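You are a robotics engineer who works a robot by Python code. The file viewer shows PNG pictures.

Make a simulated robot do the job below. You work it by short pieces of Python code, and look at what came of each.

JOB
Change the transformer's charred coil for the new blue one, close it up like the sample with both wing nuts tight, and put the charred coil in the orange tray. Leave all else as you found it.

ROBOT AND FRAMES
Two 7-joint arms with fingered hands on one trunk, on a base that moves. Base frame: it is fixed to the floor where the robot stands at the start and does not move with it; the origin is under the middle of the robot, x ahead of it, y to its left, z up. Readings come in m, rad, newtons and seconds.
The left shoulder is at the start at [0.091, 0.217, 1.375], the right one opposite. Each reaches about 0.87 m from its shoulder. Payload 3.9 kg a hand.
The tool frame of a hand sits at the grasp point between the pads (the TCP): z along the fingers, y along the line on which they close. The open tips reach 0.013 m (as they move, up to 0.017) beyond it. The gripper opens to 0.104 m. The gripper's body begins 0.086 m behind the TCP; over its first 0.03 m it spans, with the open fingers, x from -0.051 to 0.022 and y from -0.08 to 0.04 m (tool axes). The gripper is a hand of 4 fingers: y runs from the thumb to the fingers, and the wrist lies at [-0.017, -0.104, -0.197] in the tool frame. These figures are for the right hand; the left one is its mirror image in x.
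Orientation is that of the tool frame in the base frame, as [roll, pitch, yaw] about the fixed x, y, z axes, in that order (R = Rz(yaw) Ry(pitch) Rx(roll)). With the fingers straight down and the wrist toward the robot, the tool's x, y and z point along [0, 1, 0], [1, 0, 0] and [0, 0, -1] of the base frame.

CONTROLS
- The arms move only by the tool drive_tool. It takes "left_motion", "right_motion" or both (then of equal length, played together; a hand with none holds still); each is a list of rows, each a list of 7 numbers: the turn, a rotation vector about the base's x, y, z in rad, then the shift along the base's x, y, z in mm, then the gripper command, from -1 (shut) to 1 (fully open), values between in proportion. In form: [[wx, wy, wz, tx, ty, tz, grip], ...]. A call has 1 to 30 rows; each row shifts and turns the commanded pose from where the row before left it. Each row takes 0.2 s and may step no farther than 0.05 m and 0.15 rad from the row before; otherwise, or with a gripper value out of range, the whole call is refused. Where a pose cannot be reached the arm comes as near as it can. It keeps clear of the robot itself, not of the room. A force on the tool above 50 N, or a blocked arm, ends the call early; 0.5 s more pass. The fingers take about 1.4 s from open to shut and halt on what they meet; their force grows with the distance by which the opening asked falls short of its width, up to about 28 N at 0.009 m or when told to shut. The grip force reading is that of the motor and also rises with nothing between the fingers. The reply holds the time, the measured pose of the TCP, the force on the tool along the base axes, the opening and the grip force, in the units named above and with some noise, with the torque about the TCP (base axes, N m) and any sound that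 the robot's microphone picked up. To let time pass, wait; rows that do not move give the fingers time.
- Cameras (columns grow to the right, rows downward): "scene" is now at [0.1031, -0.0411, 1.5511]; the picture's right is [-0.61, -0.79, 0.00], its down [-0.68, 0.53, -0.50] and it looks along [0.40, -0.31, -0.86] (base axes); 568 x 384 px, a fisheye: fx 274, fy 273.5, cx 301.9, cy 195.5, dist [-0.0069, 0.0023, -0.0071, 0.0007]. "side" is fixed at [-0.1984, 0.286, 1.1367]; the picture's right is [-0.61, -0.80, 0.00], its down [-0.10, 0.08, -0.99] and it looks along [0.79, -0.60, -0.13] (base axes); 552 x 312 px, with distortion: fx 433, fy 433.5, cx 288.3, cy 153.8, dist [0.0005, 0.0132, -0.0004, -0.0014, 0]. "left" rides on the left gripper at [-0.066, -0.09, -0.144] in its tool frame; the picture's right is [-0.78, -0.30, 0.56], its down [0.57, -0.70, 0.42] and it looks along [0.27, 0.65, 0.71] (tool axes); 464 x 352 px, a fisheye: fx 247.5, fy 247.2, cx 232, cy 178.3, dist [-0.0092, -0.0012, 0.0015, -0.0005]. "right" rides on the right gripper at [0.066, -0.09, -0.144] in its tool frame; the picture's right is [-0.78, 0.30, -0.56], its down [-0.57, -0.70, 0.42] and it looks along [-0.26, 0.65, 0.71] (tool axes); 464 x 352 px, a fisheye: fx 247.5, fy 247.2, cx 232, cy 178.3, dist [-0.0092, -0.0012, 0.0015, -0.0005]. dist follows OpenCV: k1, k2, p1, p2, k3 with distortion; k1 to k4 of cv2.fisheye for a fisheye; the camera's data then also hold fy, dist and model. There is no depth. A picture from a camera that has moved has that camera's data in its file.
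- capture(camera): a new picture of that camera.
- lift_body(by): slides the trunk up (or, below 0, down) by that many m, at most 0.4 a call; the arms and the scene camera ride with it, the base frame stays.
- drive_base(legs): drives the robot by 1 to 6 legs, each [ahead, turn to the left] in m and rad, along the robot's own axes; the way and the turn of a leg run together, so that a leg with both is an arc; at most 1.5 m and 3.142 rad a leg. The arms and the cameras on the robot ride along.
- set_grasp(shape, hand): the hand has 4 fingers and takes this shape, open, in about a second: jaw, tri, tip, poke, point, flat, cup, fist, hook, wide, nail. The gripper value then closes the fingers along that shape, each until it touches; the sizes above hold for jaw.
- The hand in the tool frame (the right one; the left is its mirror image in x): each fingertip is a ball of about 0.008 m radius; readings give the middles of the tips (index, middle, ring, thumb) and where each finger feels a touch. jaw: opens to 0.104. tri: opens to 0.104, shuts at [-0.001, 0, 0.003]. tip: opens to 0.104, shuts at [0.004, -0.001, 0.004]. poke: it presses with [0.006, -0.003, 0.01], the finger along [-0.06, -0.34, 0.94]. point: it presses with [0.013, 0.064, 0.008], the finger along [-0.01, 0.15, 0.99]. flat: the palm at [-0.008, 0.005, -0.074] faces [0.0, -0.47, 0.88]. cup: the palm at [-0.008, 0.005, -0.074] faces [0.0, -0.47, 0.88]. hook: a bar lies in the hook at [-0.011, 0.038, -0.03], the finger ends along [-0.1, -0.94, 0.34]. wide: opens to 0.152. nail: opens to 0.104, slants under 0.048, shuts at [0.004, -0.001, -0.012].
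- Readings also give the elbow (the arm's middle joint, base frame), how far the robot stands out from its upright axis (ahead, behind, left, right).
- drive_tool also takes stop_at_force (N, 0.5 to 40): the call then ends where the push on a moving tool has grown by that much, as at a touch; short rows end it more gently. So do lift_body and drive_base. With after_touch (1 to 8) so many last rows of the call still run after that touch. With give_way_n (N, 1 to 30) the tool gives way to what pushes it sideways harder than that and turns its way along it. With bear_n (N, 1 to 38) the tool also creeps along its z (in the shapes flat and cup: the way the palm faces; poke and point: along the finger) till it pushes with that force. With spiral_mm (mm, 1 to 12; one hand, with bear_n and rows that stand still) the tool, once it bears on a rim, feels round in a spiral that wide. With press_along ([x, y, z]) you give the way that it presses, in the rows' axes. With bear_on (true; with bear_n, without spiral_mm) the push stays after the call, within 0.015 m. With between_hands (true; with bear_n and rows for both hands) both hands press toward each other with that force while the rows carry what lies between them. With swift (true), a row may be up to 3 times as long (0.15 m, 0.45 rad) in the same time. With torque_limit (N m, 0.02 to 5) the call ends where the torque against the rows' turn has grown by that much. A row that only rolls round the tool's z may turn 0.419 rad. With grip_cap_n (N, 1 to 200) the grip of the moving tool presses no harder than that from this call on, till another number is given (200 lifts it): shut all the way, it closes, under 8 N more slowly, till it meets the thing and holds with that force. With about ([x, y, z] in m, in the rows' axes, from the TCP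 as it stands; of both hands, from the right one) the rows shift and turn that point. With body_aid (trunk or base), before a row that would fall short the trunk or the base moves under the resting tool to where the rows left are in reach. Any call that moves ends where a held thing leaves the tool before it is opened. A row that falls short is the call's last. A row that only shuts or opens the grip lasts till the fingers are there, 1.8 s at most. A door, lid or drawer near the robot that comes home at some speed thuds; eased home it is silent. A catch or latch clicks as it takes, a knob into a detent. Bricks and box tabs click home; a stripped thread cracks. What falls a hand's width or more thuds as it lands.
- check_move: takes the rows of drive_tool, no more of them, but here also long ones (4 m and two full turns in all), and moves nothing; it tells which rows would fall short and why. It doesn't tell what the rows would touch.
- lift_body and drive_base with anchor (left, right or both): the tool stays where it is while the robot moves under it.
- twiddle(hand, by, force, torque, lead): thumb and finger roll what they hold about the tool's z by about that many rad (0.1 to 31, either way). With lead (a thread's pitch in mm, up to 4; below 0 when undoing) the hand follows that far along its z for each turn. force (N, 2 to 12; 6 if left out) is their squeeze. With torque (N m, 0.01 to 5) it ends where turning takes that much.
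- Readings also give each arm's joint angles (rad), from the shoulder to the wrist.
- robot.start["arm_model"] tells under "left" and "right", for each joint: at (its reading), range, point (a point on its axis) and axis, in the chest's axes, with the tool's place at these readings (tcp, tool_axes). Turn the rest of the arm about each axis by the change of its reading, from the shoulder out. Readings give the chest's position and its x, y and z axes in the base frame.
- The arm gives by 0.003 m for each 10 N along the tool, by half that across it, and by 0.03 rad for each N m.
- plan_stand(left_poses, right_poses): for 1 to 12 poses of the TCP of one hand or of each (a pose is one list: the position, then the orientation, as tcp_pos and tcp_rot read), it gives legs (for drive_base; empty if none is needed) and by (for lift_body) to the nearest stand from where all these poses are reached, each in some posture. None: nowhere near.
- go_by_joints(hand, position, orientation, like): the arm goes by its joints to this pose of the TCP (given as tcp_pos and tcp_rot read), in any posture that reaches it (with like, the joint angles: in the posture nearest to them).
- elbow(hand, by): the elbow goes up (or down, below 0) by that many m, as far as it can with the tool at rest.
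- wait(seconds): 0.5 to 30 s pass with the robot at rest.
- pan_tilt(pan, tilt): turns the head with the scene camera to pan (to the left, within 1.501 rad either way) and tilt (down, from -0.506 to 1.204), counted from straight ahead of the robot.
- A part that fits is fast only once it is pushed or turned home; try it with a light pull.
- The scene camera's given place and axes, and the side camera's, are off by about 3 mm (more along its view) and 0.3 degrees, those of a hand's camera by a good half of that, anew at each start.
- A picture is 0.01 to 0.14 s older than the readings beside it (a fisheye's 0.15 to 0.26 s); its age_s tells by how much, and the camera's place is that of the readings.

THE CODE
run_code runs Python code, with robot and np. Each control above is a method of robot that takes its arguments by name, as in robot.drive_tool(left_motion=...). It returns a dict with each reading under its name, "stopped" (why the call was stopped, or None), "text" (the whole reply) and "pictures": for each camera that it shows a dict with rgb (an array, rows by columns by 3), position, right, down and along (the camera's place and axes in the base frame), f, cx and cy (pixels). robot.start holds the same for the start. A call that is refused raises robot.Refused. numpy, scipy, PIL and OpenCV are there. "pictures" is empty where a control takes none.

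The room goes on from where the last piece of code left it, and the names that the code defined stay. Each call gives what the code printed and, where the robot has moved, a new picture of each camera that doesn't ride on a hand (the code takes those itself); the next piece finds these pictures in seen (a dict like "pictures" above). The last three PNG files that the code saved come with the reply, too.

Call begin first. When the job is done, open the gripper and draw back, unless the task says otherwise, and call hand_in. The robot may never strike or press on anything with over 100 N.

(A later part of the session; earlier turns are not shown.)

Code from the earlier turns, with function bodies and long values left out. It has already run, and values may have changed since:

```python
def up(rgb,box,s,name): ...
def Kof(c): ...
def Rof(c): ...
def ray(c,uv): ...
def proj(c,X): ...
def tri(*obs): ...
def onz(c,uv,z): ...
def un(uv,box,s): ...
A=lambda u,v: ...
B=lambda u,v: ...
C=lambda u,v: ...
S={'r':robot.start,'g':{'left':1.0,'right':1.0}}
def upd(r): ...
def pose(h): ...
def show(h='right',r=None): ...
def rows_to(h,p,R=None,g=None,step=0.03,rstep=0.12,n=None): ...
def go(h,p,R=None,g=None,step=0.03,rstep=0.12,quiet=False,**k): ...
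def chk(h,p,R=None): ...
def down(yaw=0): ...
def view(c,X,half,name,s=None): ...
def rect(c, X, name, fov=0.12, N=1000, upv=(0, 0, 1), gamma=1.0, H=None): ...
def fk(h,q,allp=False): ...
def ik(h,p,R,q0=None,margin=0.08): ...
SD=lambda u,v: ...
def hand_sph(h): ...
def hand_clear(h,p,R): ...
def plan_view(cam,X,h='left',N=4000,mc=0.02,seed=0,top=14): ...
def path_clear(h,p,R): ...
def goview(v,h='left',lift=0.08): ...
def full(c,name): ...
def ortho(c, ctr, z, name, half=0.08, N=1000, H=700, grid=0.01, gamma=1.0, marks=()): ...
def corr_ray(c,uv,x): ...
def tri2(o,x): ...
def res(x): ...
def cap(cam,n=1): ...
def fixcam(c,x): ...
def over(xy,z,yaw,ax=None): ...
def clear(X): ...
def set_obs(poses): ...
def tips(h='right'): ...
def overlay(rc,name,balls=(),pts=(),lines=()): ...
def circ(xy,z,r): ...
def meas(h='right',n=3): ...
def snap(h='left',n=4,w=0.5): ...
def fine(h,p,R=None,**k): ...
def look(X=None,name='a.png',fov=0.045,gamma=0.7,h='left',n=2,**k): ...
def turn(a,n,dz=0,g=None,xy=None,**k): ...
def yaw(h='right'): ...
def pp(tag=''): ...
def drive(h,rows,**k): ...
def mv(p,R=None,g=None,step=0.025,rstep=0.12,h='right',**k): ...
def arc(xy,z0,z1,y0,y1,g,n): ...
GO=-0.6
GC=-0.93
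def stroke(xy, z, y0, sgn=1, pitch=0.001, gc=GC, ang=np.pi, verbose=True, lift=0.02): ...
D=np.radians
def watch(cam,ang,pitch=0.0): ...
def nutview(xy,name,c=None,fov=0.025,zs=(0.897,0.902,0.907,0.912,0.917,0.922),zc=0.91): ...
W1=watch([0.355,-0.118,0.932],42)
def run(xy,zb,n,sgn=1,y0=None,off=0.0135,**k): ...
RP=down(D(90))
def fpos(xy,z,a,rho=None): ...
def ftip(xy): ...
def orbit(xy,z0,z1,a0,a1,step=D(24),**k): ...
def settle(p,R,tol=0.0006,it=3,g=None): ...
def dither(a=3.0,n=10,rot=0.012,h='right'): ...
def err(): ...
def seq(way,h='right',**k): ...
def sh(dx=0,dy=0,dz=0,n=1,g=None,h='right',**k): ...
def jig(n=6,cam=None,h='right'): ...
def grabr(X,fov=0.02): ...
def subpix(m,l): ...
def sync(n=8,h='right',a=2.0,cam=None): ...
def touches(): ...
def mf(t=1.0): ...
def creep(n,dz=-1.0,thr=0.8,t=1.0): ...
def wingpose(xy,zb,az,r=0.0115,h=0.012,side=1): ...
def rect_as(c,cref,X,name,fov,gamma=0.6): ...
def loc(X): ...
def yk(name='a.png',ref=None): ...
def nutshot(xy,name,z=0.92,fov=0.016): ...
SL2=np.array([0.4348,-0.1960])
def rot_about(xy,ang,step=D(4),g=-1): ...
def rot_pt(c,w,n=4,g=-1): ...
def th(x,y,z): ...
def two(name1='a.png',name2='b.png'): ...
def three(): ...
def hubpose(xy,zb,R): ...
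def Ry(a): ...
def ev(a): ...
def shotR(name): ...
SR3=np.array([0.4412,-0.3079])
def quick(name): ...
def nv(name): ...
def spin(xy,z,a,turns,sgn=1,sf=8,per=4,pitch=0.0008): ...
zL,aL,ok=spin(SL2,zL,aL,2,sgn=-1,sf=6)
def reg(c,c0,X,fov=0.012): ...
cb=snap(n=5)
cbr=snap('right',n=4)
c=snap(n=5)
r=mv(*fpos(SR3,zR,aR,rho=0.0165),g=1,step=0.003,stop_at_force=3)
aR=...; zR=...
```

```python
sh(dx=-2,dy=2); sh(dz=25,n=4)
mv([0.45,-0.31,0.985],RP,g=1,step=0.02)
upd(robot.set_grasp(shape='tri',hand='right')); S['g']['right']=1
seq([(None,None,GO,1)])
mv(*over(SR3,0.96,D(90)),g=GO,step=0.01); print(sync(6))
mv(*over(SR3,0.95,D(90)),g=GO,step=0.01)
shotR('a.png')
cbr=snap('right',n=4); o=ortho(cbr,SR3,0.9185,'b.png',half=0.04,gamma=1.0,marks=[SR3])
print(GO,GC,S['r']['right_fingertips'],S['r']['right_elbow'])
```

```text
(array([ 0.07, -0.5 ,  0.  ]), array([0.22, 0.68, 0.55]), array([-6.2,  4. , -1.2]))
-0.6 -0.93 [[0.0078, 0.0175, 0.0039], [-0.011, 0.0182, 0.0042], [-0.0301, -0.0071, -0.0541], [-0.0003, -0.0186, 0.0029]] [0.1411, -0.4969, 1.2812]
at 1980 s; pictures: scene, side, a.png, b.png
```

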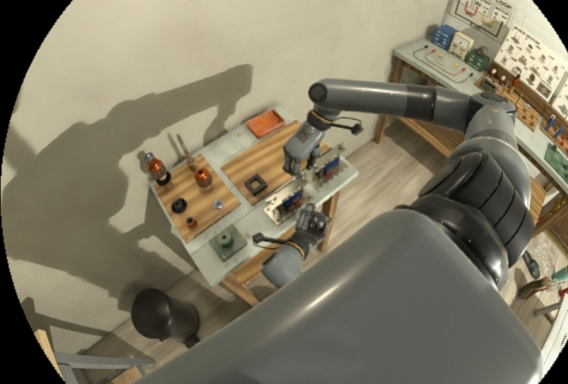

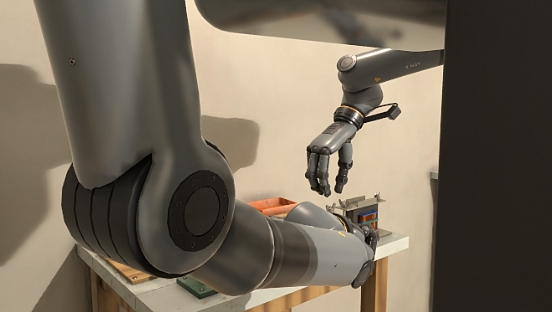

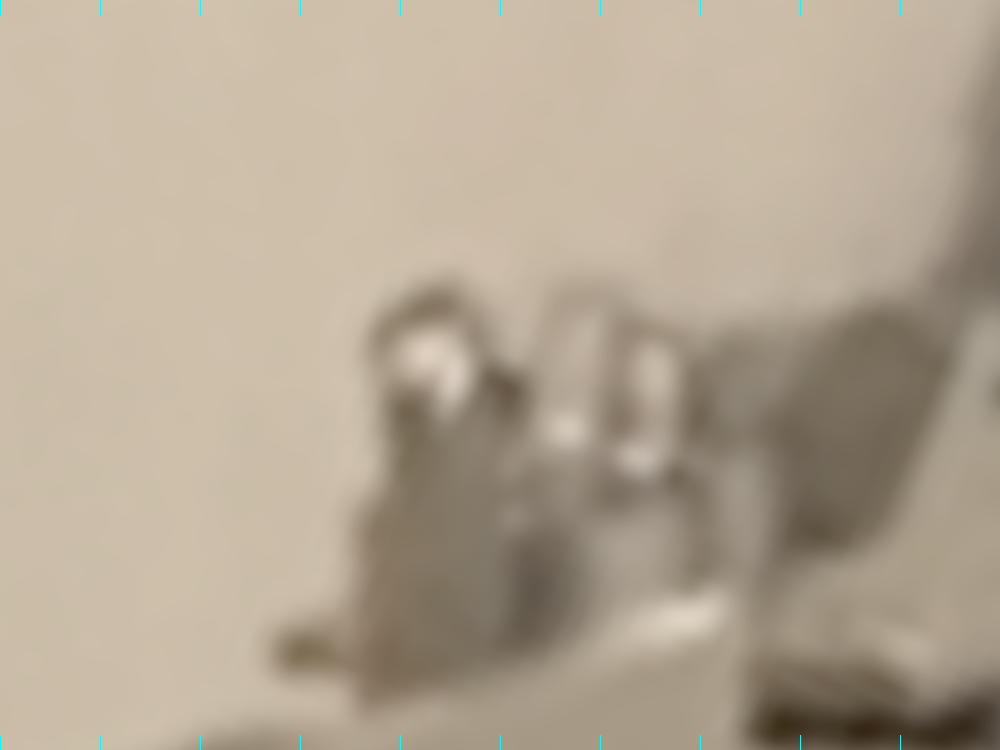

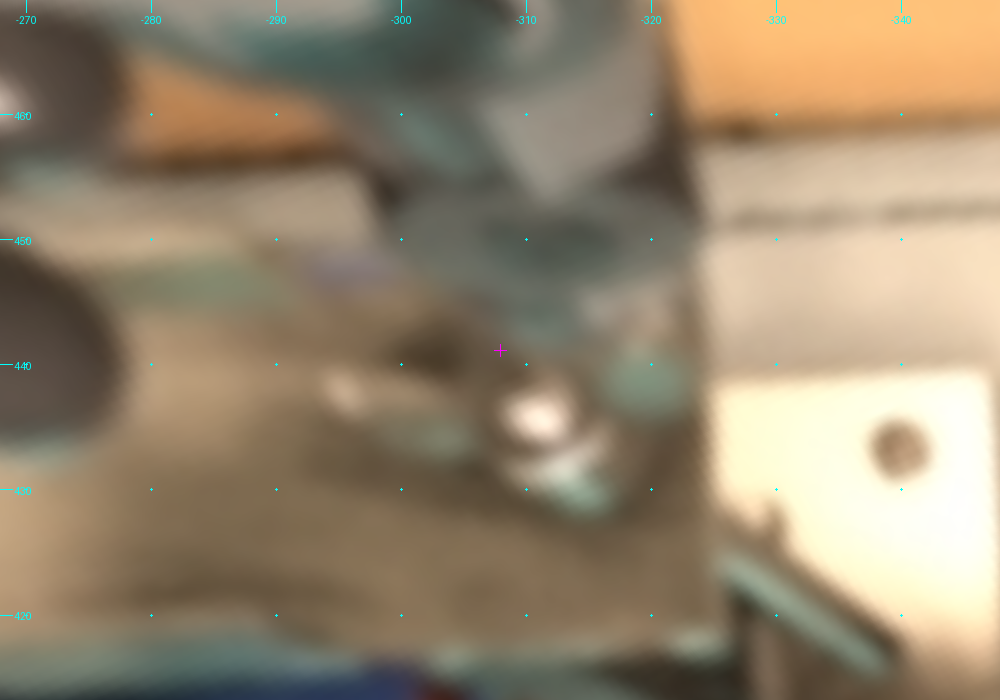

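```python
upd(robot.elbow(hand='right',by=-0.15)); print(S['r']['right_elbow'],S['r']['right_joint angles'])
zR=0.9192
r=seq(arc(SR3,0.95,0.942,D(90),D(191),GO,8)); pp(r['stopped']); print(S['r']['right_elbow'],S['r']['right_joint angles'])
print(sync(4))
ok=stroke(SR3,zR,D(191),sgn=-1,pitch=0.0008); print(ok); zR-=0.0004
print(S['r']['right_elbow'],S['r']['right_joint angles'])
shotR('a.png')
```

```text
[0.1047, -0.4126, 1.1325] [0.016, 0.714, -0.01, 1.843, 1.37, -1.623, -1.288]
None [ 441.9 -307.9  941.9] yaw 191.4 tilt [-9. -1.] F [-1.3  0.4 -0.7] Tz 0.0 gap 0.0199 gf 0.1 chest z 1.3503
[0.255, -0.437, 1.2631] [0.794, 1.054, -1.126, 1.686, 1.588, -1.836, -2.557]
(array([ 0.08,  0.4 , -0.3 ]), array([0.68, 0.52, 1.04]), array([0.4, 4.6, 0.9]))
 grip [ 442.4 -308.9  919.3] yaw 191.0 tilt [-6. -0.] F [-0.5  0.7  0.2] Tz -0.03 gap 0.0073 gf 2.2 chest z 1.3502
 turned [ 440.8 -307.   919.9] yaw 11.2 tilt [-0.  3.] F [ 0.4 -0.1  0.1] Tz 0.08 gap 0.0032 gf 3.3 chest z 1.3474
True
[0.2585, -0.4381, 1.2667] [0.812, 1.061, -1.148, 1.686, 1.599, -1.819, -2.562]
at 2001 s; pictures: scene, side, a.png
```

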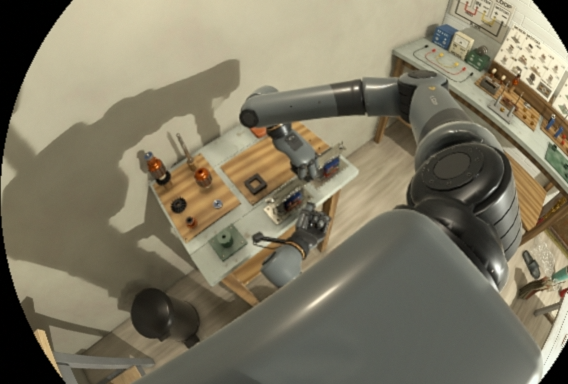

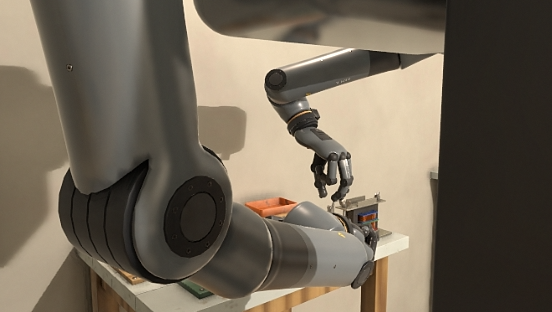

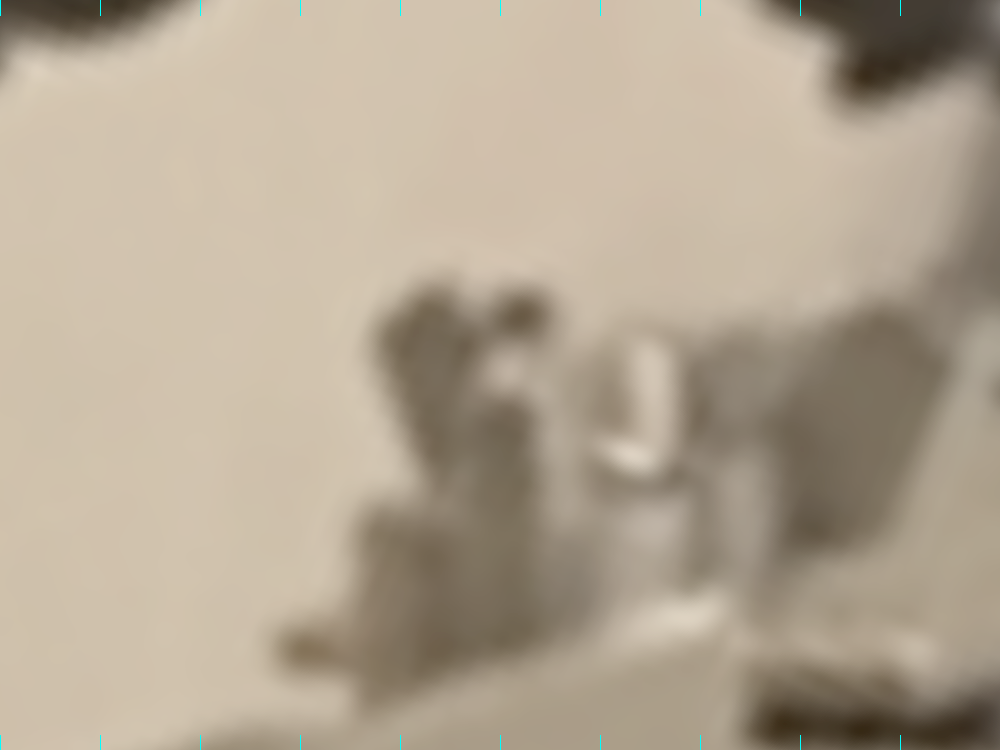

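```python
def stroke2(xy,z,y0,ang=np.pi,gc=GC,tl=0.15,lift=0.02,n=12,cap=8,back=True):
    seq([(*over(xy,z+lift,y0),GO,1)])
    r=seq([(*over(xy,z,y0),GO,4)],stop_at_force=5)
    if r['stopped']: pp('blocked'); return False
    seq([(None,None,gc,1)],grip_cap_n=cap); pp(' grip')
    z1=z-0.0008*ang/(2*np.pi)
    r=seq(arc(xy,z,z1,y0,y0-ang,gc,n),torque_limit=tl); pp(' turned')
    if r['stopped']: return False
    seq([(None,None,GO,1)])
    w=[(*over(xy,z1+lift,y0-ang),GO,3)]
    if back: w+=arc(xy,z1+lift,z1+lift,y0-ang,y0,GO,9)
    r=seq(w)
    return not r['stopped']
for i in range(4):
    ok=stroke2(SR3,zR,D(195)); 
    if not ok: break
    zR-=0.0004
print(ok,zR,S['r']['right_elbow'])
shotR('a.png')
```

```text
grip [ 441.9 -308.8  919.9] yaw 195.2 tilt [-3.  1.] F [-0.7 -0.5  0.2] Tz 0.05 gap 0.0051 gf 0.0 chest z 1.3476
   STOP: stopped in row 1 (right hand): the held thing left the tool; the commanded pose is now the measured one
 turned [ 442.2 -308.5  920.1] yaw 194.9 tilt [-3.  0.] F [-1.  -0.9  0.2] Tz 0.01 gap 0.0027 gf 0.0 chest z 1.3475
False 0.9188000000000001 [0.2621, -0.432, 1.2529]
at 2008 s; pictures: scene, side, a.png
```

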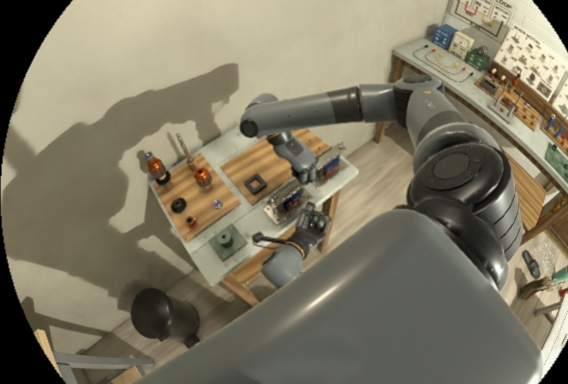

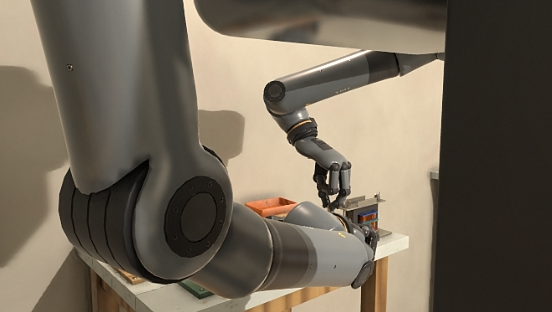

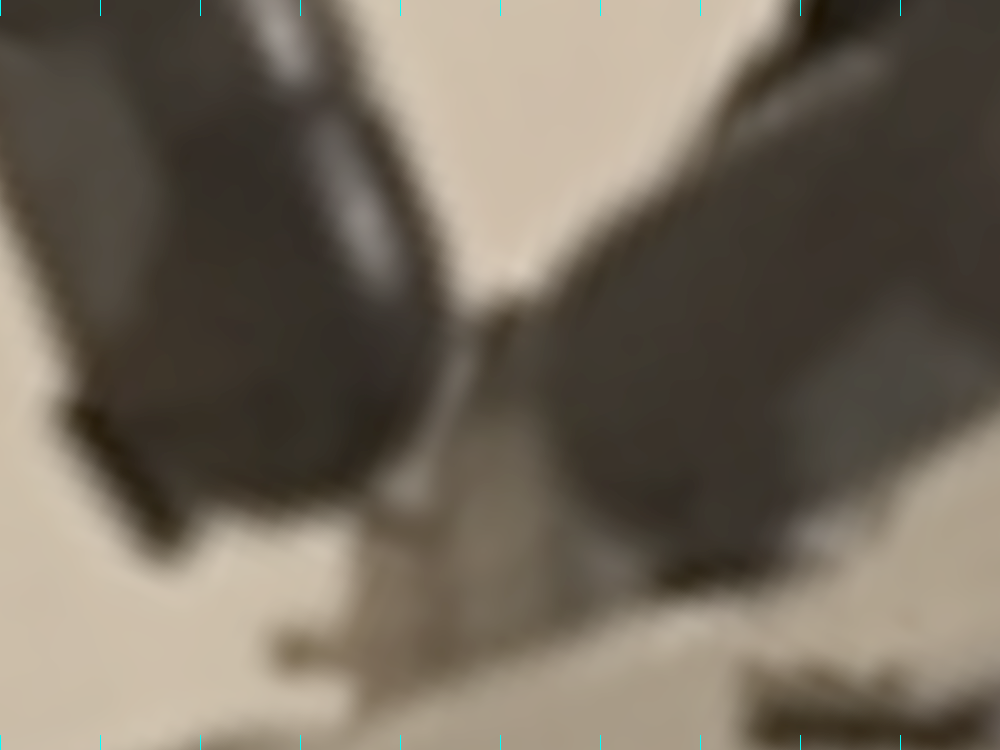

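```python
zR=0.9180
mv(*over(SR3,zR,D(195)),g=GC); print(S['r']['right_fingertips'],touches())
def turn(xy,z,y0,y1,gc,tl,step=D(15)):
    for k in range(4):
        n=max(1,int(np.ceil(abs(y1-y0)/step)))
        r=seq(arc(xy,z,z-0.0008*(y0-y1)/(2*np.pi),y0,y1,gc,n),torque_limit=tl)
        if r['stopped'] and 'left the tool' in r['stopped']:
            y0=yaw(); continue
        break
    pp(' turned'); return r
def stroke2(xy,z,y0,ang=np.pi,gc=GC,tl=0.15,lift=0.02,cap=8,back=True,grip=True):
    if grip:
        seq([(*over(xy,z+lift,y0),GO,1)])
        r=seq([(*over(xy,z,y0),GO,4)],stop_at_force=5)
        if r['stopped']: pp('blocked'); return False
        seq([(None,None,gc,1)],grip_cap_n=cap); pp(' grip')
    z1=z-0.0008*ang/(2*np.pi)
    r=turn(xy,z,y0,y0-ang,gc,tl)
    if r['stopped']: return False
    seq([(None,None,GO,1)])
    w=[(*over(xy,z1+lift,y0-ang),GO,3)]
    if back: w+=arc(xy,z1+lift,z1+lift,y0-ang,y0,GO,9)
    r=seq(w)
    return not r['stopped']
ok=stroke2(SR3,zR,D(195),grip=False); zR-=0.0004
if ok:
    print(sync(4))
    for i in range(3):
        ok=stroke2(SR3,zR,D(195)); 
        if not ok: break
        zR-=0.0004
print(ok,zR,S['r']['right_elbow'])
shotR('a.png')
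```

```text
[[0.0083, 0.0093, 0.0033], [-0.011, 0.01, 0.0034], [-0.0297, -0.007, -0.0546], [0.0, -0.0111, 0.0026]] [None, array([-0.0117,  0.0038,  0.0028]), None, array([-0.0015, -0.0061,  0.0091])]
 turned [ 440.9 -306.8  918.2] yaw 15.1 tilt [-1.  4.] F [1.  0.8 1.2] Tz 0.08 gap 0.0026 gf 0.0 chest z 1.3474
(array([ 0.05, -0.55, -0.35]), array([0.61, 0.36, 0.8 ]), array([1.7, 2.4, 6. ]))
 grip [ 442.5 -309.5  918.7] yaw 194.9 tilt [ 5. -4.] F [ 0.6 -0.3  1. ] Tz 0.01 gap 0.0058 gf 4.9 chest z 1.3491
 turned [ 441.3 -305.5  917.6] yaw 14.5 tilt [-5.  2.] F [0.  0.2 1.3] Tz 0.03 gap 0.0042 gf 0.6 chest z 1.3463
 grip [ 442.5 -310.7  917.6] yaw 194.8 tilt [ 2. -1.] F [-0.9 -1.4  0.1] Tz 0.03 gap 0.0079 gf 5.0 chest z 1.3476
 turned [ 441.7 -306.1  918.1] yaw 15.0 tilt [-2.  5.] F [1.6 0.6 0.9] Tz 0.01 gap 0.003 gf 1.0 chest z 1.3475
 grip [ 442.2 -309.4  916.1] yaw 195.1 tilt [ 4. -3.] F [-0.6 -0.6  1. ] Tz -0.03 gap 0.0082 gf 6.1 chest z 1.3505
 turned [ 440.7 -307.2  918.1] yaw 14.7 tilt [0. 8.] F [ 1.  -1.7  1.8] Tz 0.05 gap 0.0038 gf 2.8 chest z 1.3478
True 0.9164000000000002 [0.2593, -0.4373, 1.2665]
at 2053 s; pictures: scene, side, a.png
```

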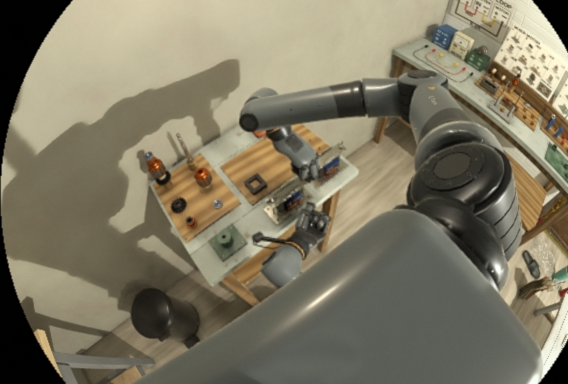

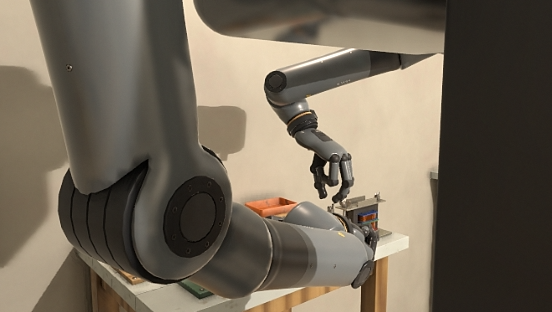

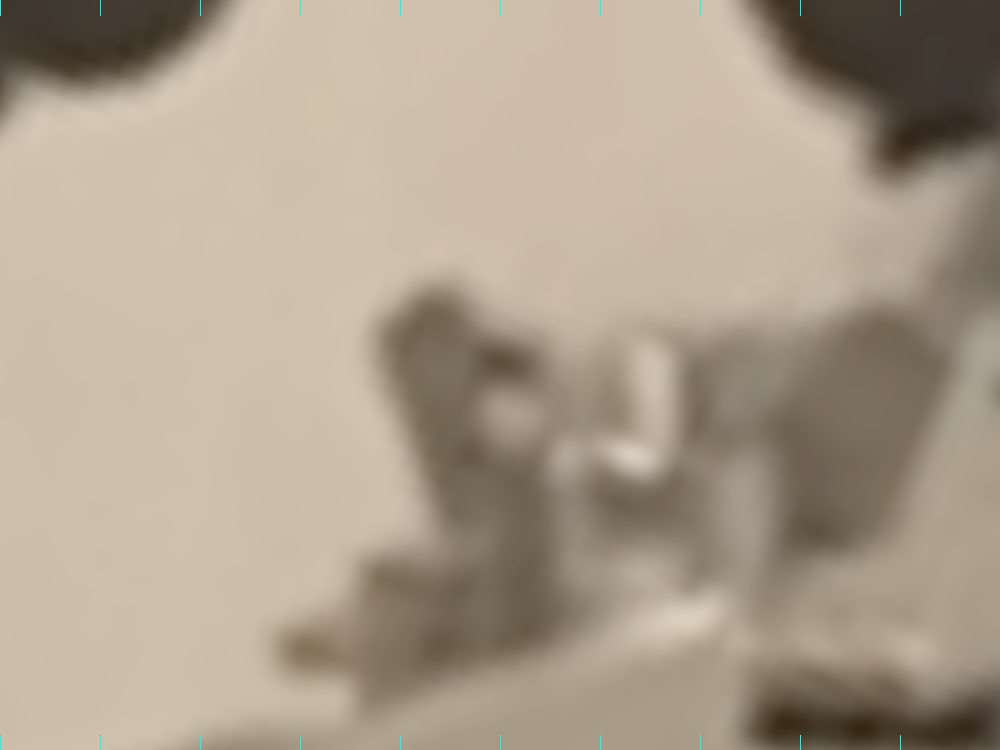

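```python
for i in range(3):
    ok=stroke2(SR3,zR,D(195),tl=0.12)
    if not ok: break
    zR-=0.0004
print(ok,zR,S['r']['right_elbow'])
shotR('a.png'); nv('b.png')
cb2=snap(n=3); rect(cb2,[0.437,-0.27,0.895],'c.png',0.04,gamma=0.6)
```

```text
grip [ 442.3 -308.3  916. ] yaw 194.9 tilt [3. 1.] F [-0.7 -0.6 -0.3] Tz -0.02 gap 0.0088 gf 4.9 chest z 1.3482
 turned [ 441.1 -306.7  917.4] yaw 14.6 tilt [-0.  8.] F [1.4 1.2 1.1] Tz -0.03 gap 0.0049 gf 6.9 chest z 1.3458
 grip [ 443.3 -308.9  915.2] yaw 195.2 tilt [-2.  1.] F [1.1 0.2 0.7] Tz 0.01 gap 0.0062 gf 6.3 chest z 1.3479
   STOP: stopped in row 12 (right hand): the torque grew by the amount asked; the commanded pose is now the measured one
 turned [ 441.1 -305.6  917.8] yaw 20.4 tilt [-2. 11.] F [ 1.3 -0.3  1.9] Tz 0.13 gap 0.0047 gf 7.9 chest z 1.3456
False 0.9160000000000003 [0.0524, -0.4979, 1.2459]
at 2078 s; pictures: scene, side, a.png, b.png, c.png
```

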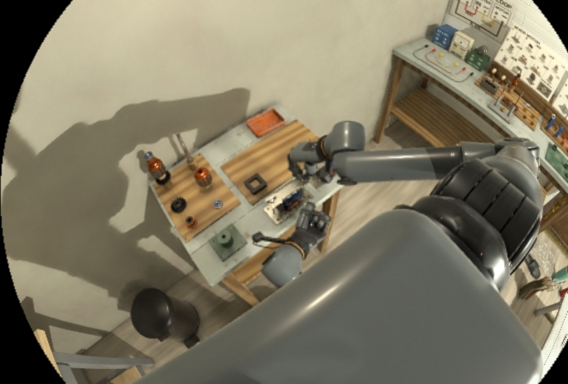

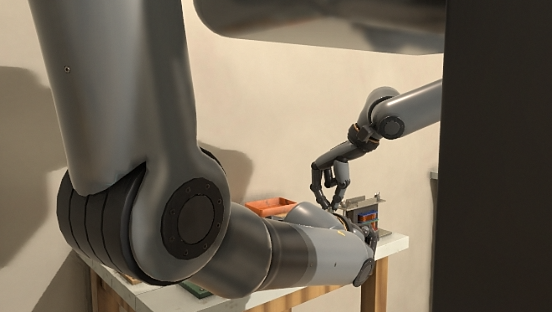

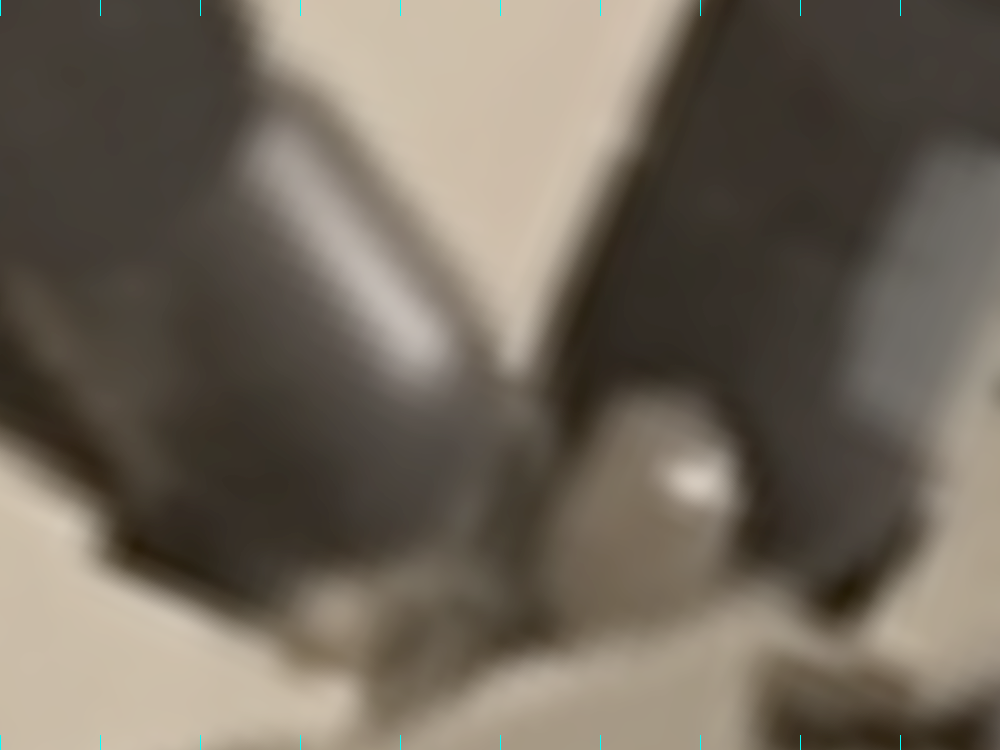

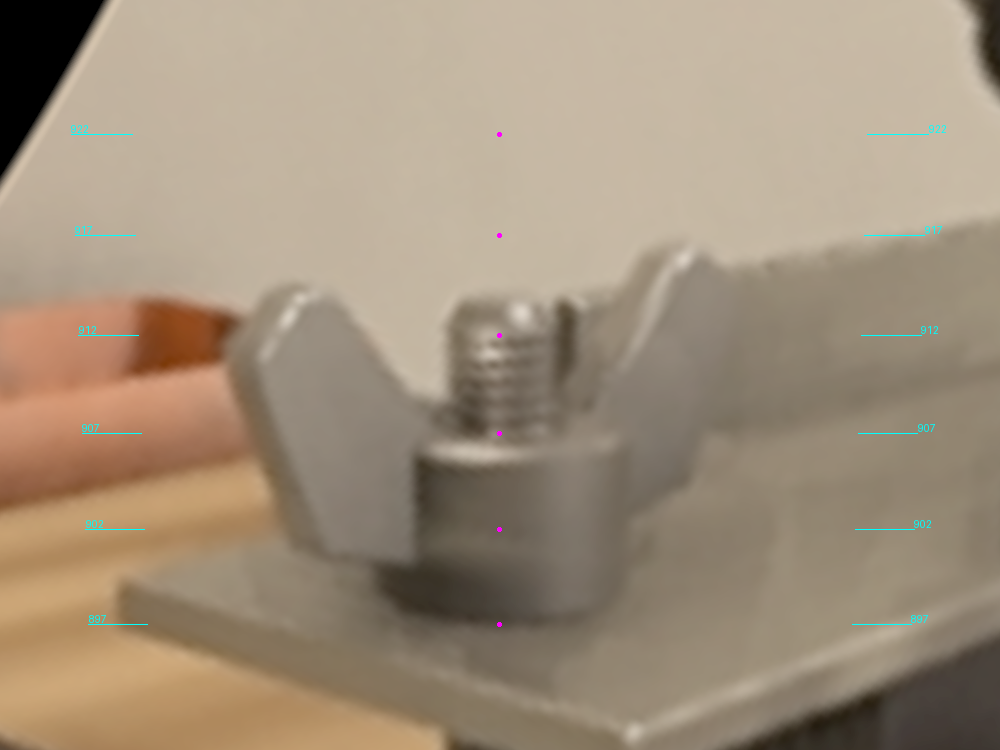

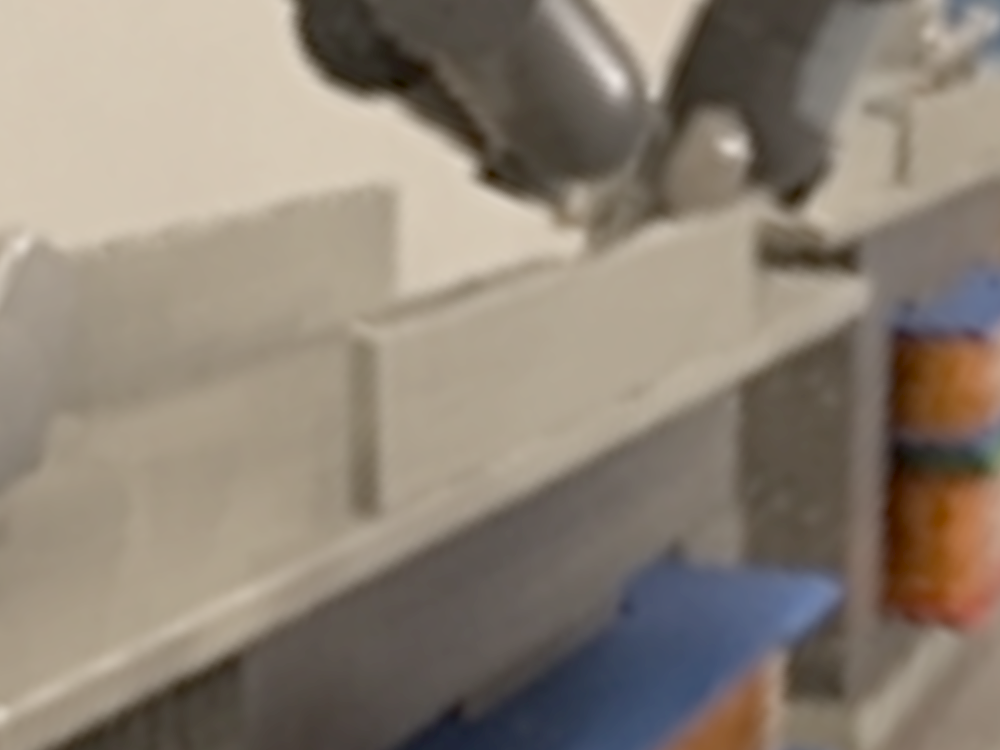

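```python
print(S['r']['right_fingertips'],touches())
seq(arc(SR3,0.9165,0.9165,yaw(),yaw()+D(15),GC,2))
seq([(None,None,GO,1)])
sh(dz=24,n=4)
shotR('a.png')
print(sync(4))
y0=yaw()
seq(arc(SR3,0.945,0.945,y0,D(110),GO,5)+[(*over(SL2,0.945,D(175)),GO,10)])
print(sync(6)); print(S['r']['right_elbow'])
zL=0.9150
seq([(*over(SL2,zL+0.02,D(175)),GO,1)])
r=seq([(*over(SL2,zL,D(175)),GO,5)],stop_at_force=4); pp(r['stopped'])
seq([(None,None,GC,1)],grip_cap_n=8); meas(); pp(); print(S['r']['right_fingertips'],touches())
nv('b.png')
```

```text
[[0.0061, 0.0077, 0.0031], [-0.0109, 0.0131, 0.0043], [-0.0302, -0.005, -0.0624], [-0.0003, -0.0088, 0.0028]] [None, array([-0.0148,  0.0081,  0.0045]), None, array([ 0.0023, -0.0047,  0.0056])]
(array([-0.03, -0.98, -0.68]), array([0.68, 0.57, 0.93]), array([-3.9,  3.3, -1. ]))
Traceback (most recent call last):
  File "code144", line 8, in <module>
    seq(arc(SR3,0.945,0.945,y0,D(110),GO,5)+[(*over(SL2,0.945,D(175)),GO,10)])
    ~~~^^^^^^^^^^^^^^^^^^^^^^^^^^^^^^^^^^^^^^^^^^^^^^^^^^^^^^^^^^^^^^^^^^^^^^^
  File "code49", line 11, in seq
    return drive(h,rows,**k)
  File "code31", line 5, in drive
    r=_drive(h,rows,**k)
  File "code3", line 24, in drive
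    r=upd(robot.drive_tool(**{h+'_motion':rows[i:i+30]},**k)); S['g'][h]=rows[min(i+29,len(rows)-1)][6]
          ~~~~~~~~~~~~~~~~^^^^^^^^^^^^^^^^^^^^^^^^^^^^^^^^^^
Refused: row 1 steps farther than a row can; nothing moved
at 2089 s; pictures: scene, side, a.png
```

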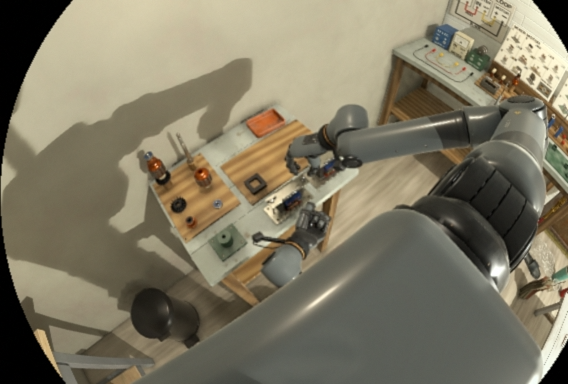

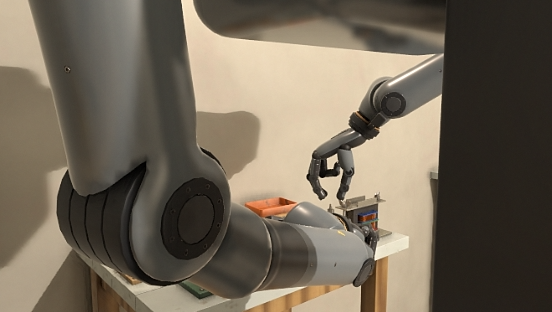

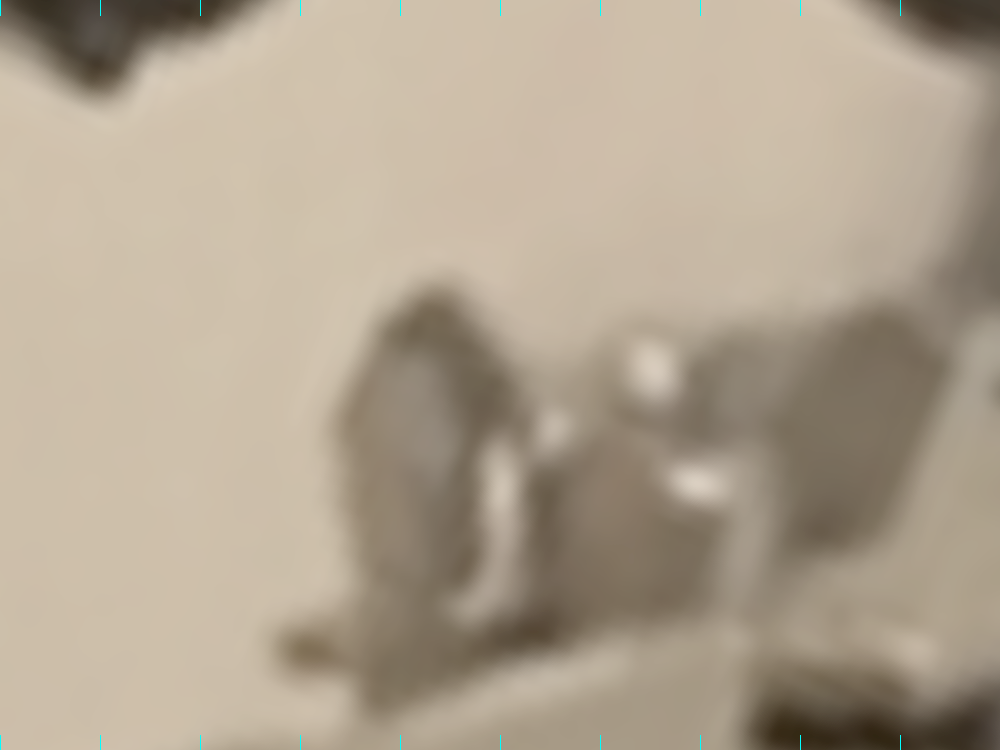

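```python
mv(*over(SR3,0.945,D(100)),g=GO,step=0.01,rstep=0.13)
mv(*over(SL2,0.945,D(175)),g=GO,step=0.015,rstep=0.13)
print(sync(6)); print(S['r']['right_elbow'])
zL=0.9150
mv(*over(SL2,zL+0.02,D(175)),g=GO,step=0.006)
r=seq([(*over(SL2,zL,D(175)),GO,5)],stop_at_force=4); pp(r['stopped'])
seq([(None,None,GC,1)],grip_cap_n=8); meas(); pp(); print(S['r']['right_fingertips'],touches())
nv('b.png')
```

```text
(array([-0.17,  0.74, -0.24]), array([0.39, 0.55, 0.38]), array([ 7.8,  1.6, -3.8]))
[0.2778, -0.4034, 1.2317]
None [ 436.2 -197.4  915.6] yaw 175.3 tilt [-1. -3.] F [ 0.8 -0.1 -0.2] Tz -0.02 gap 0.0189 gf 0.1 chest z 1.3461
 [ 437.  -198.   915.9] yaw 175.3 tilt [ 0. -3.] F [ 2.6 -0.9  1.1] Tz 0.0 gap 0.0072 gf 7.7 chest z 1.3461
[[ 0.0079  0.0087  0.003 ]
 [-0.0104  0.009   0.0035]
 [-0.0302 -0.0052 -0.0632]
 [-0.0005 -0.0082  0.0023]] [array([0.0077, 0.0033, 0.0028]), array([-0.0111,  0.0016,  0.0033]), None, array([ 0.0004, -0.0013,  0.0046])]
at 2106 s; pictures: scene, side, b.png
```

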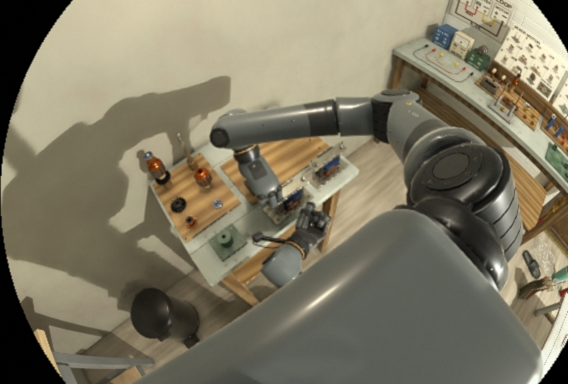

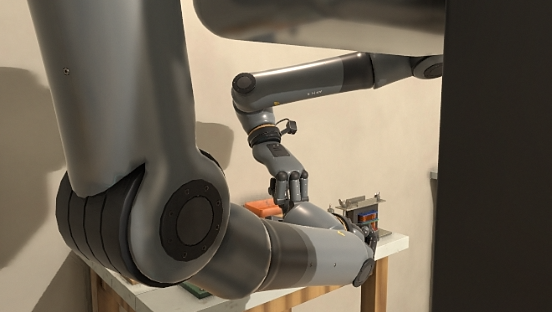

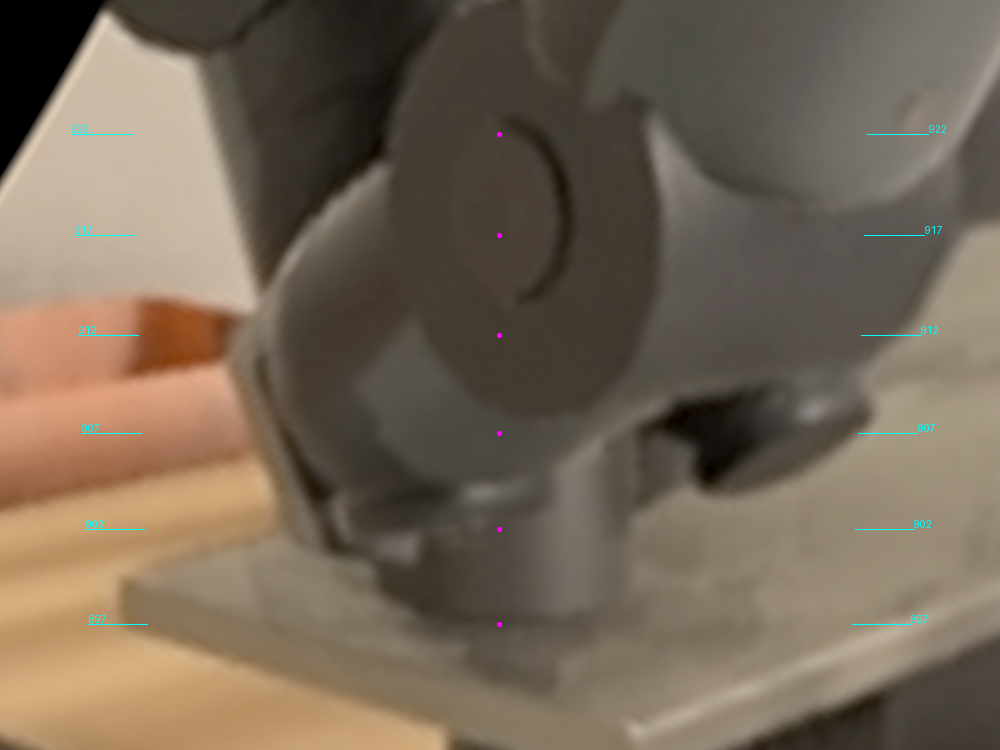

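```python
def tz(n=4):
    v=[];f=[]
    for i in range(n):
        r=upd(robot.wait(seconds=0.5)); v.append(r['right_ft_torque'][2]); f.append(r['right_mean force'])
    return np.mean(v),np.mean(f,0)
def tighten(xy,z,y0,lim,step=8,nmax=10,gc=GC):
    y=y0; ims=[]
    for i in range(nmax):
        r=seq(arc(xy,z,z,y,y-D(step),gc,2),torque_limit=0.25); y-=D(step)
        t,f=tz(); print('yaw %.0f Tz %.3f'%(np.degrees(yaw()),t),f.round(1),'gf',S['r']['right_gripper_force'],np.round(np.array(S['r']['right_fingertips'])[[0,1,3],:2]*1000,1).tolist(),[t_ is not None for t_ in touches()],[l for l in r['text'].split('\n') if 'sound' in l or 'micro' in l])
        if r['stopped'] and 'left the tool' not in r['stopped']: break
        if t>lim: break
    return y
yL=tighten(SL2,zL,D(175),0.15)
nv('a.png')
```

```text
yaw 167 Tz 0.000 [ 2.6 -0.3  0.7] gf 7.9 [[7.4, 8.6], [-11.0, 9.9], [-0.5, -8.2]] [True, True, False, True] []
yaw 160 Tz 0.043 [ 1.5 -0.6  1.7] gf 5.8 [[7.3, 6.6], [-10.9, 9.6], [-0.3, -8.8]] [False, True, False, True] []
yaw 152 Tz 0.060 [ 0.4 -1.1  2.8] gf 5.4 [[8.5, 9.6], [-11.0, 10.8], [-0.2, -10.0]] [False, True, False, True] []
yaw 143 Tz 0.100 [-1.  -1.3  3. ] gf 3.2 [[8.9, 8.3], [-10.7, 12.2], [0.0, -10.5]] [False, True, False, True] []
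yaw 135 Tz 0.095 [-1.4 -0.8  2.4] gf 7.2 [[6.4, 7.8], [-11.3, 12.9], [0.0, -9.1]] [False, True, False, True] []
yaw 128 Tz 0.140 [-2.1 -0.7  2.3] gf 7.8 [[6.4, 7.8], [-10.9, 12.0], [0.3, -9.1]] [False, True, False, True] []
yaw 119 Tz 0.158 [-2.5  0.6  2.6] gf 7.3 [[6.5, 6.6], [-11.0, 12.8], [-1.1, -8.9]] [False, True, False, True] []
at 2129 s; pictures: scene, side, a.png
```

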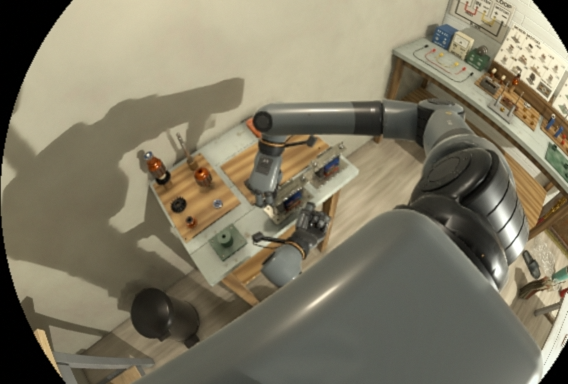

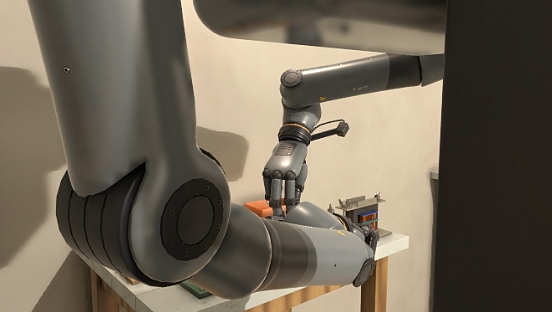

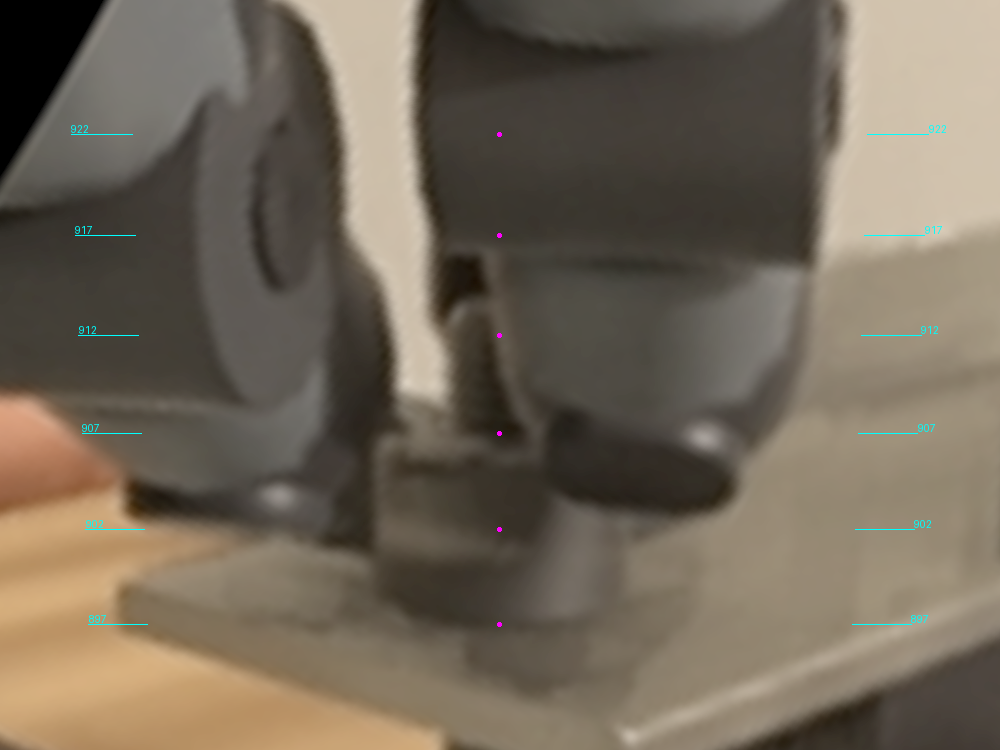

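```python
def release(xy,z,y,back=20):
    seq(arc(xy,z,z,y,y+D(back),GC,3))
    seq([(None,None,GO,1)])
    seq([(*over(xy,z+0.026,y+D(back)),GO,4)])
    return y+D(back)
yL=release(SL2,zL,yL)
nv('a.png')
cb2=snap(n=3); rect(cb2,[0.437,-0.25,0.89],'b.png',0.06,gamma=0.6)
```

```text
at 2136 s; pictures: scene, side, a.png, b.png
```

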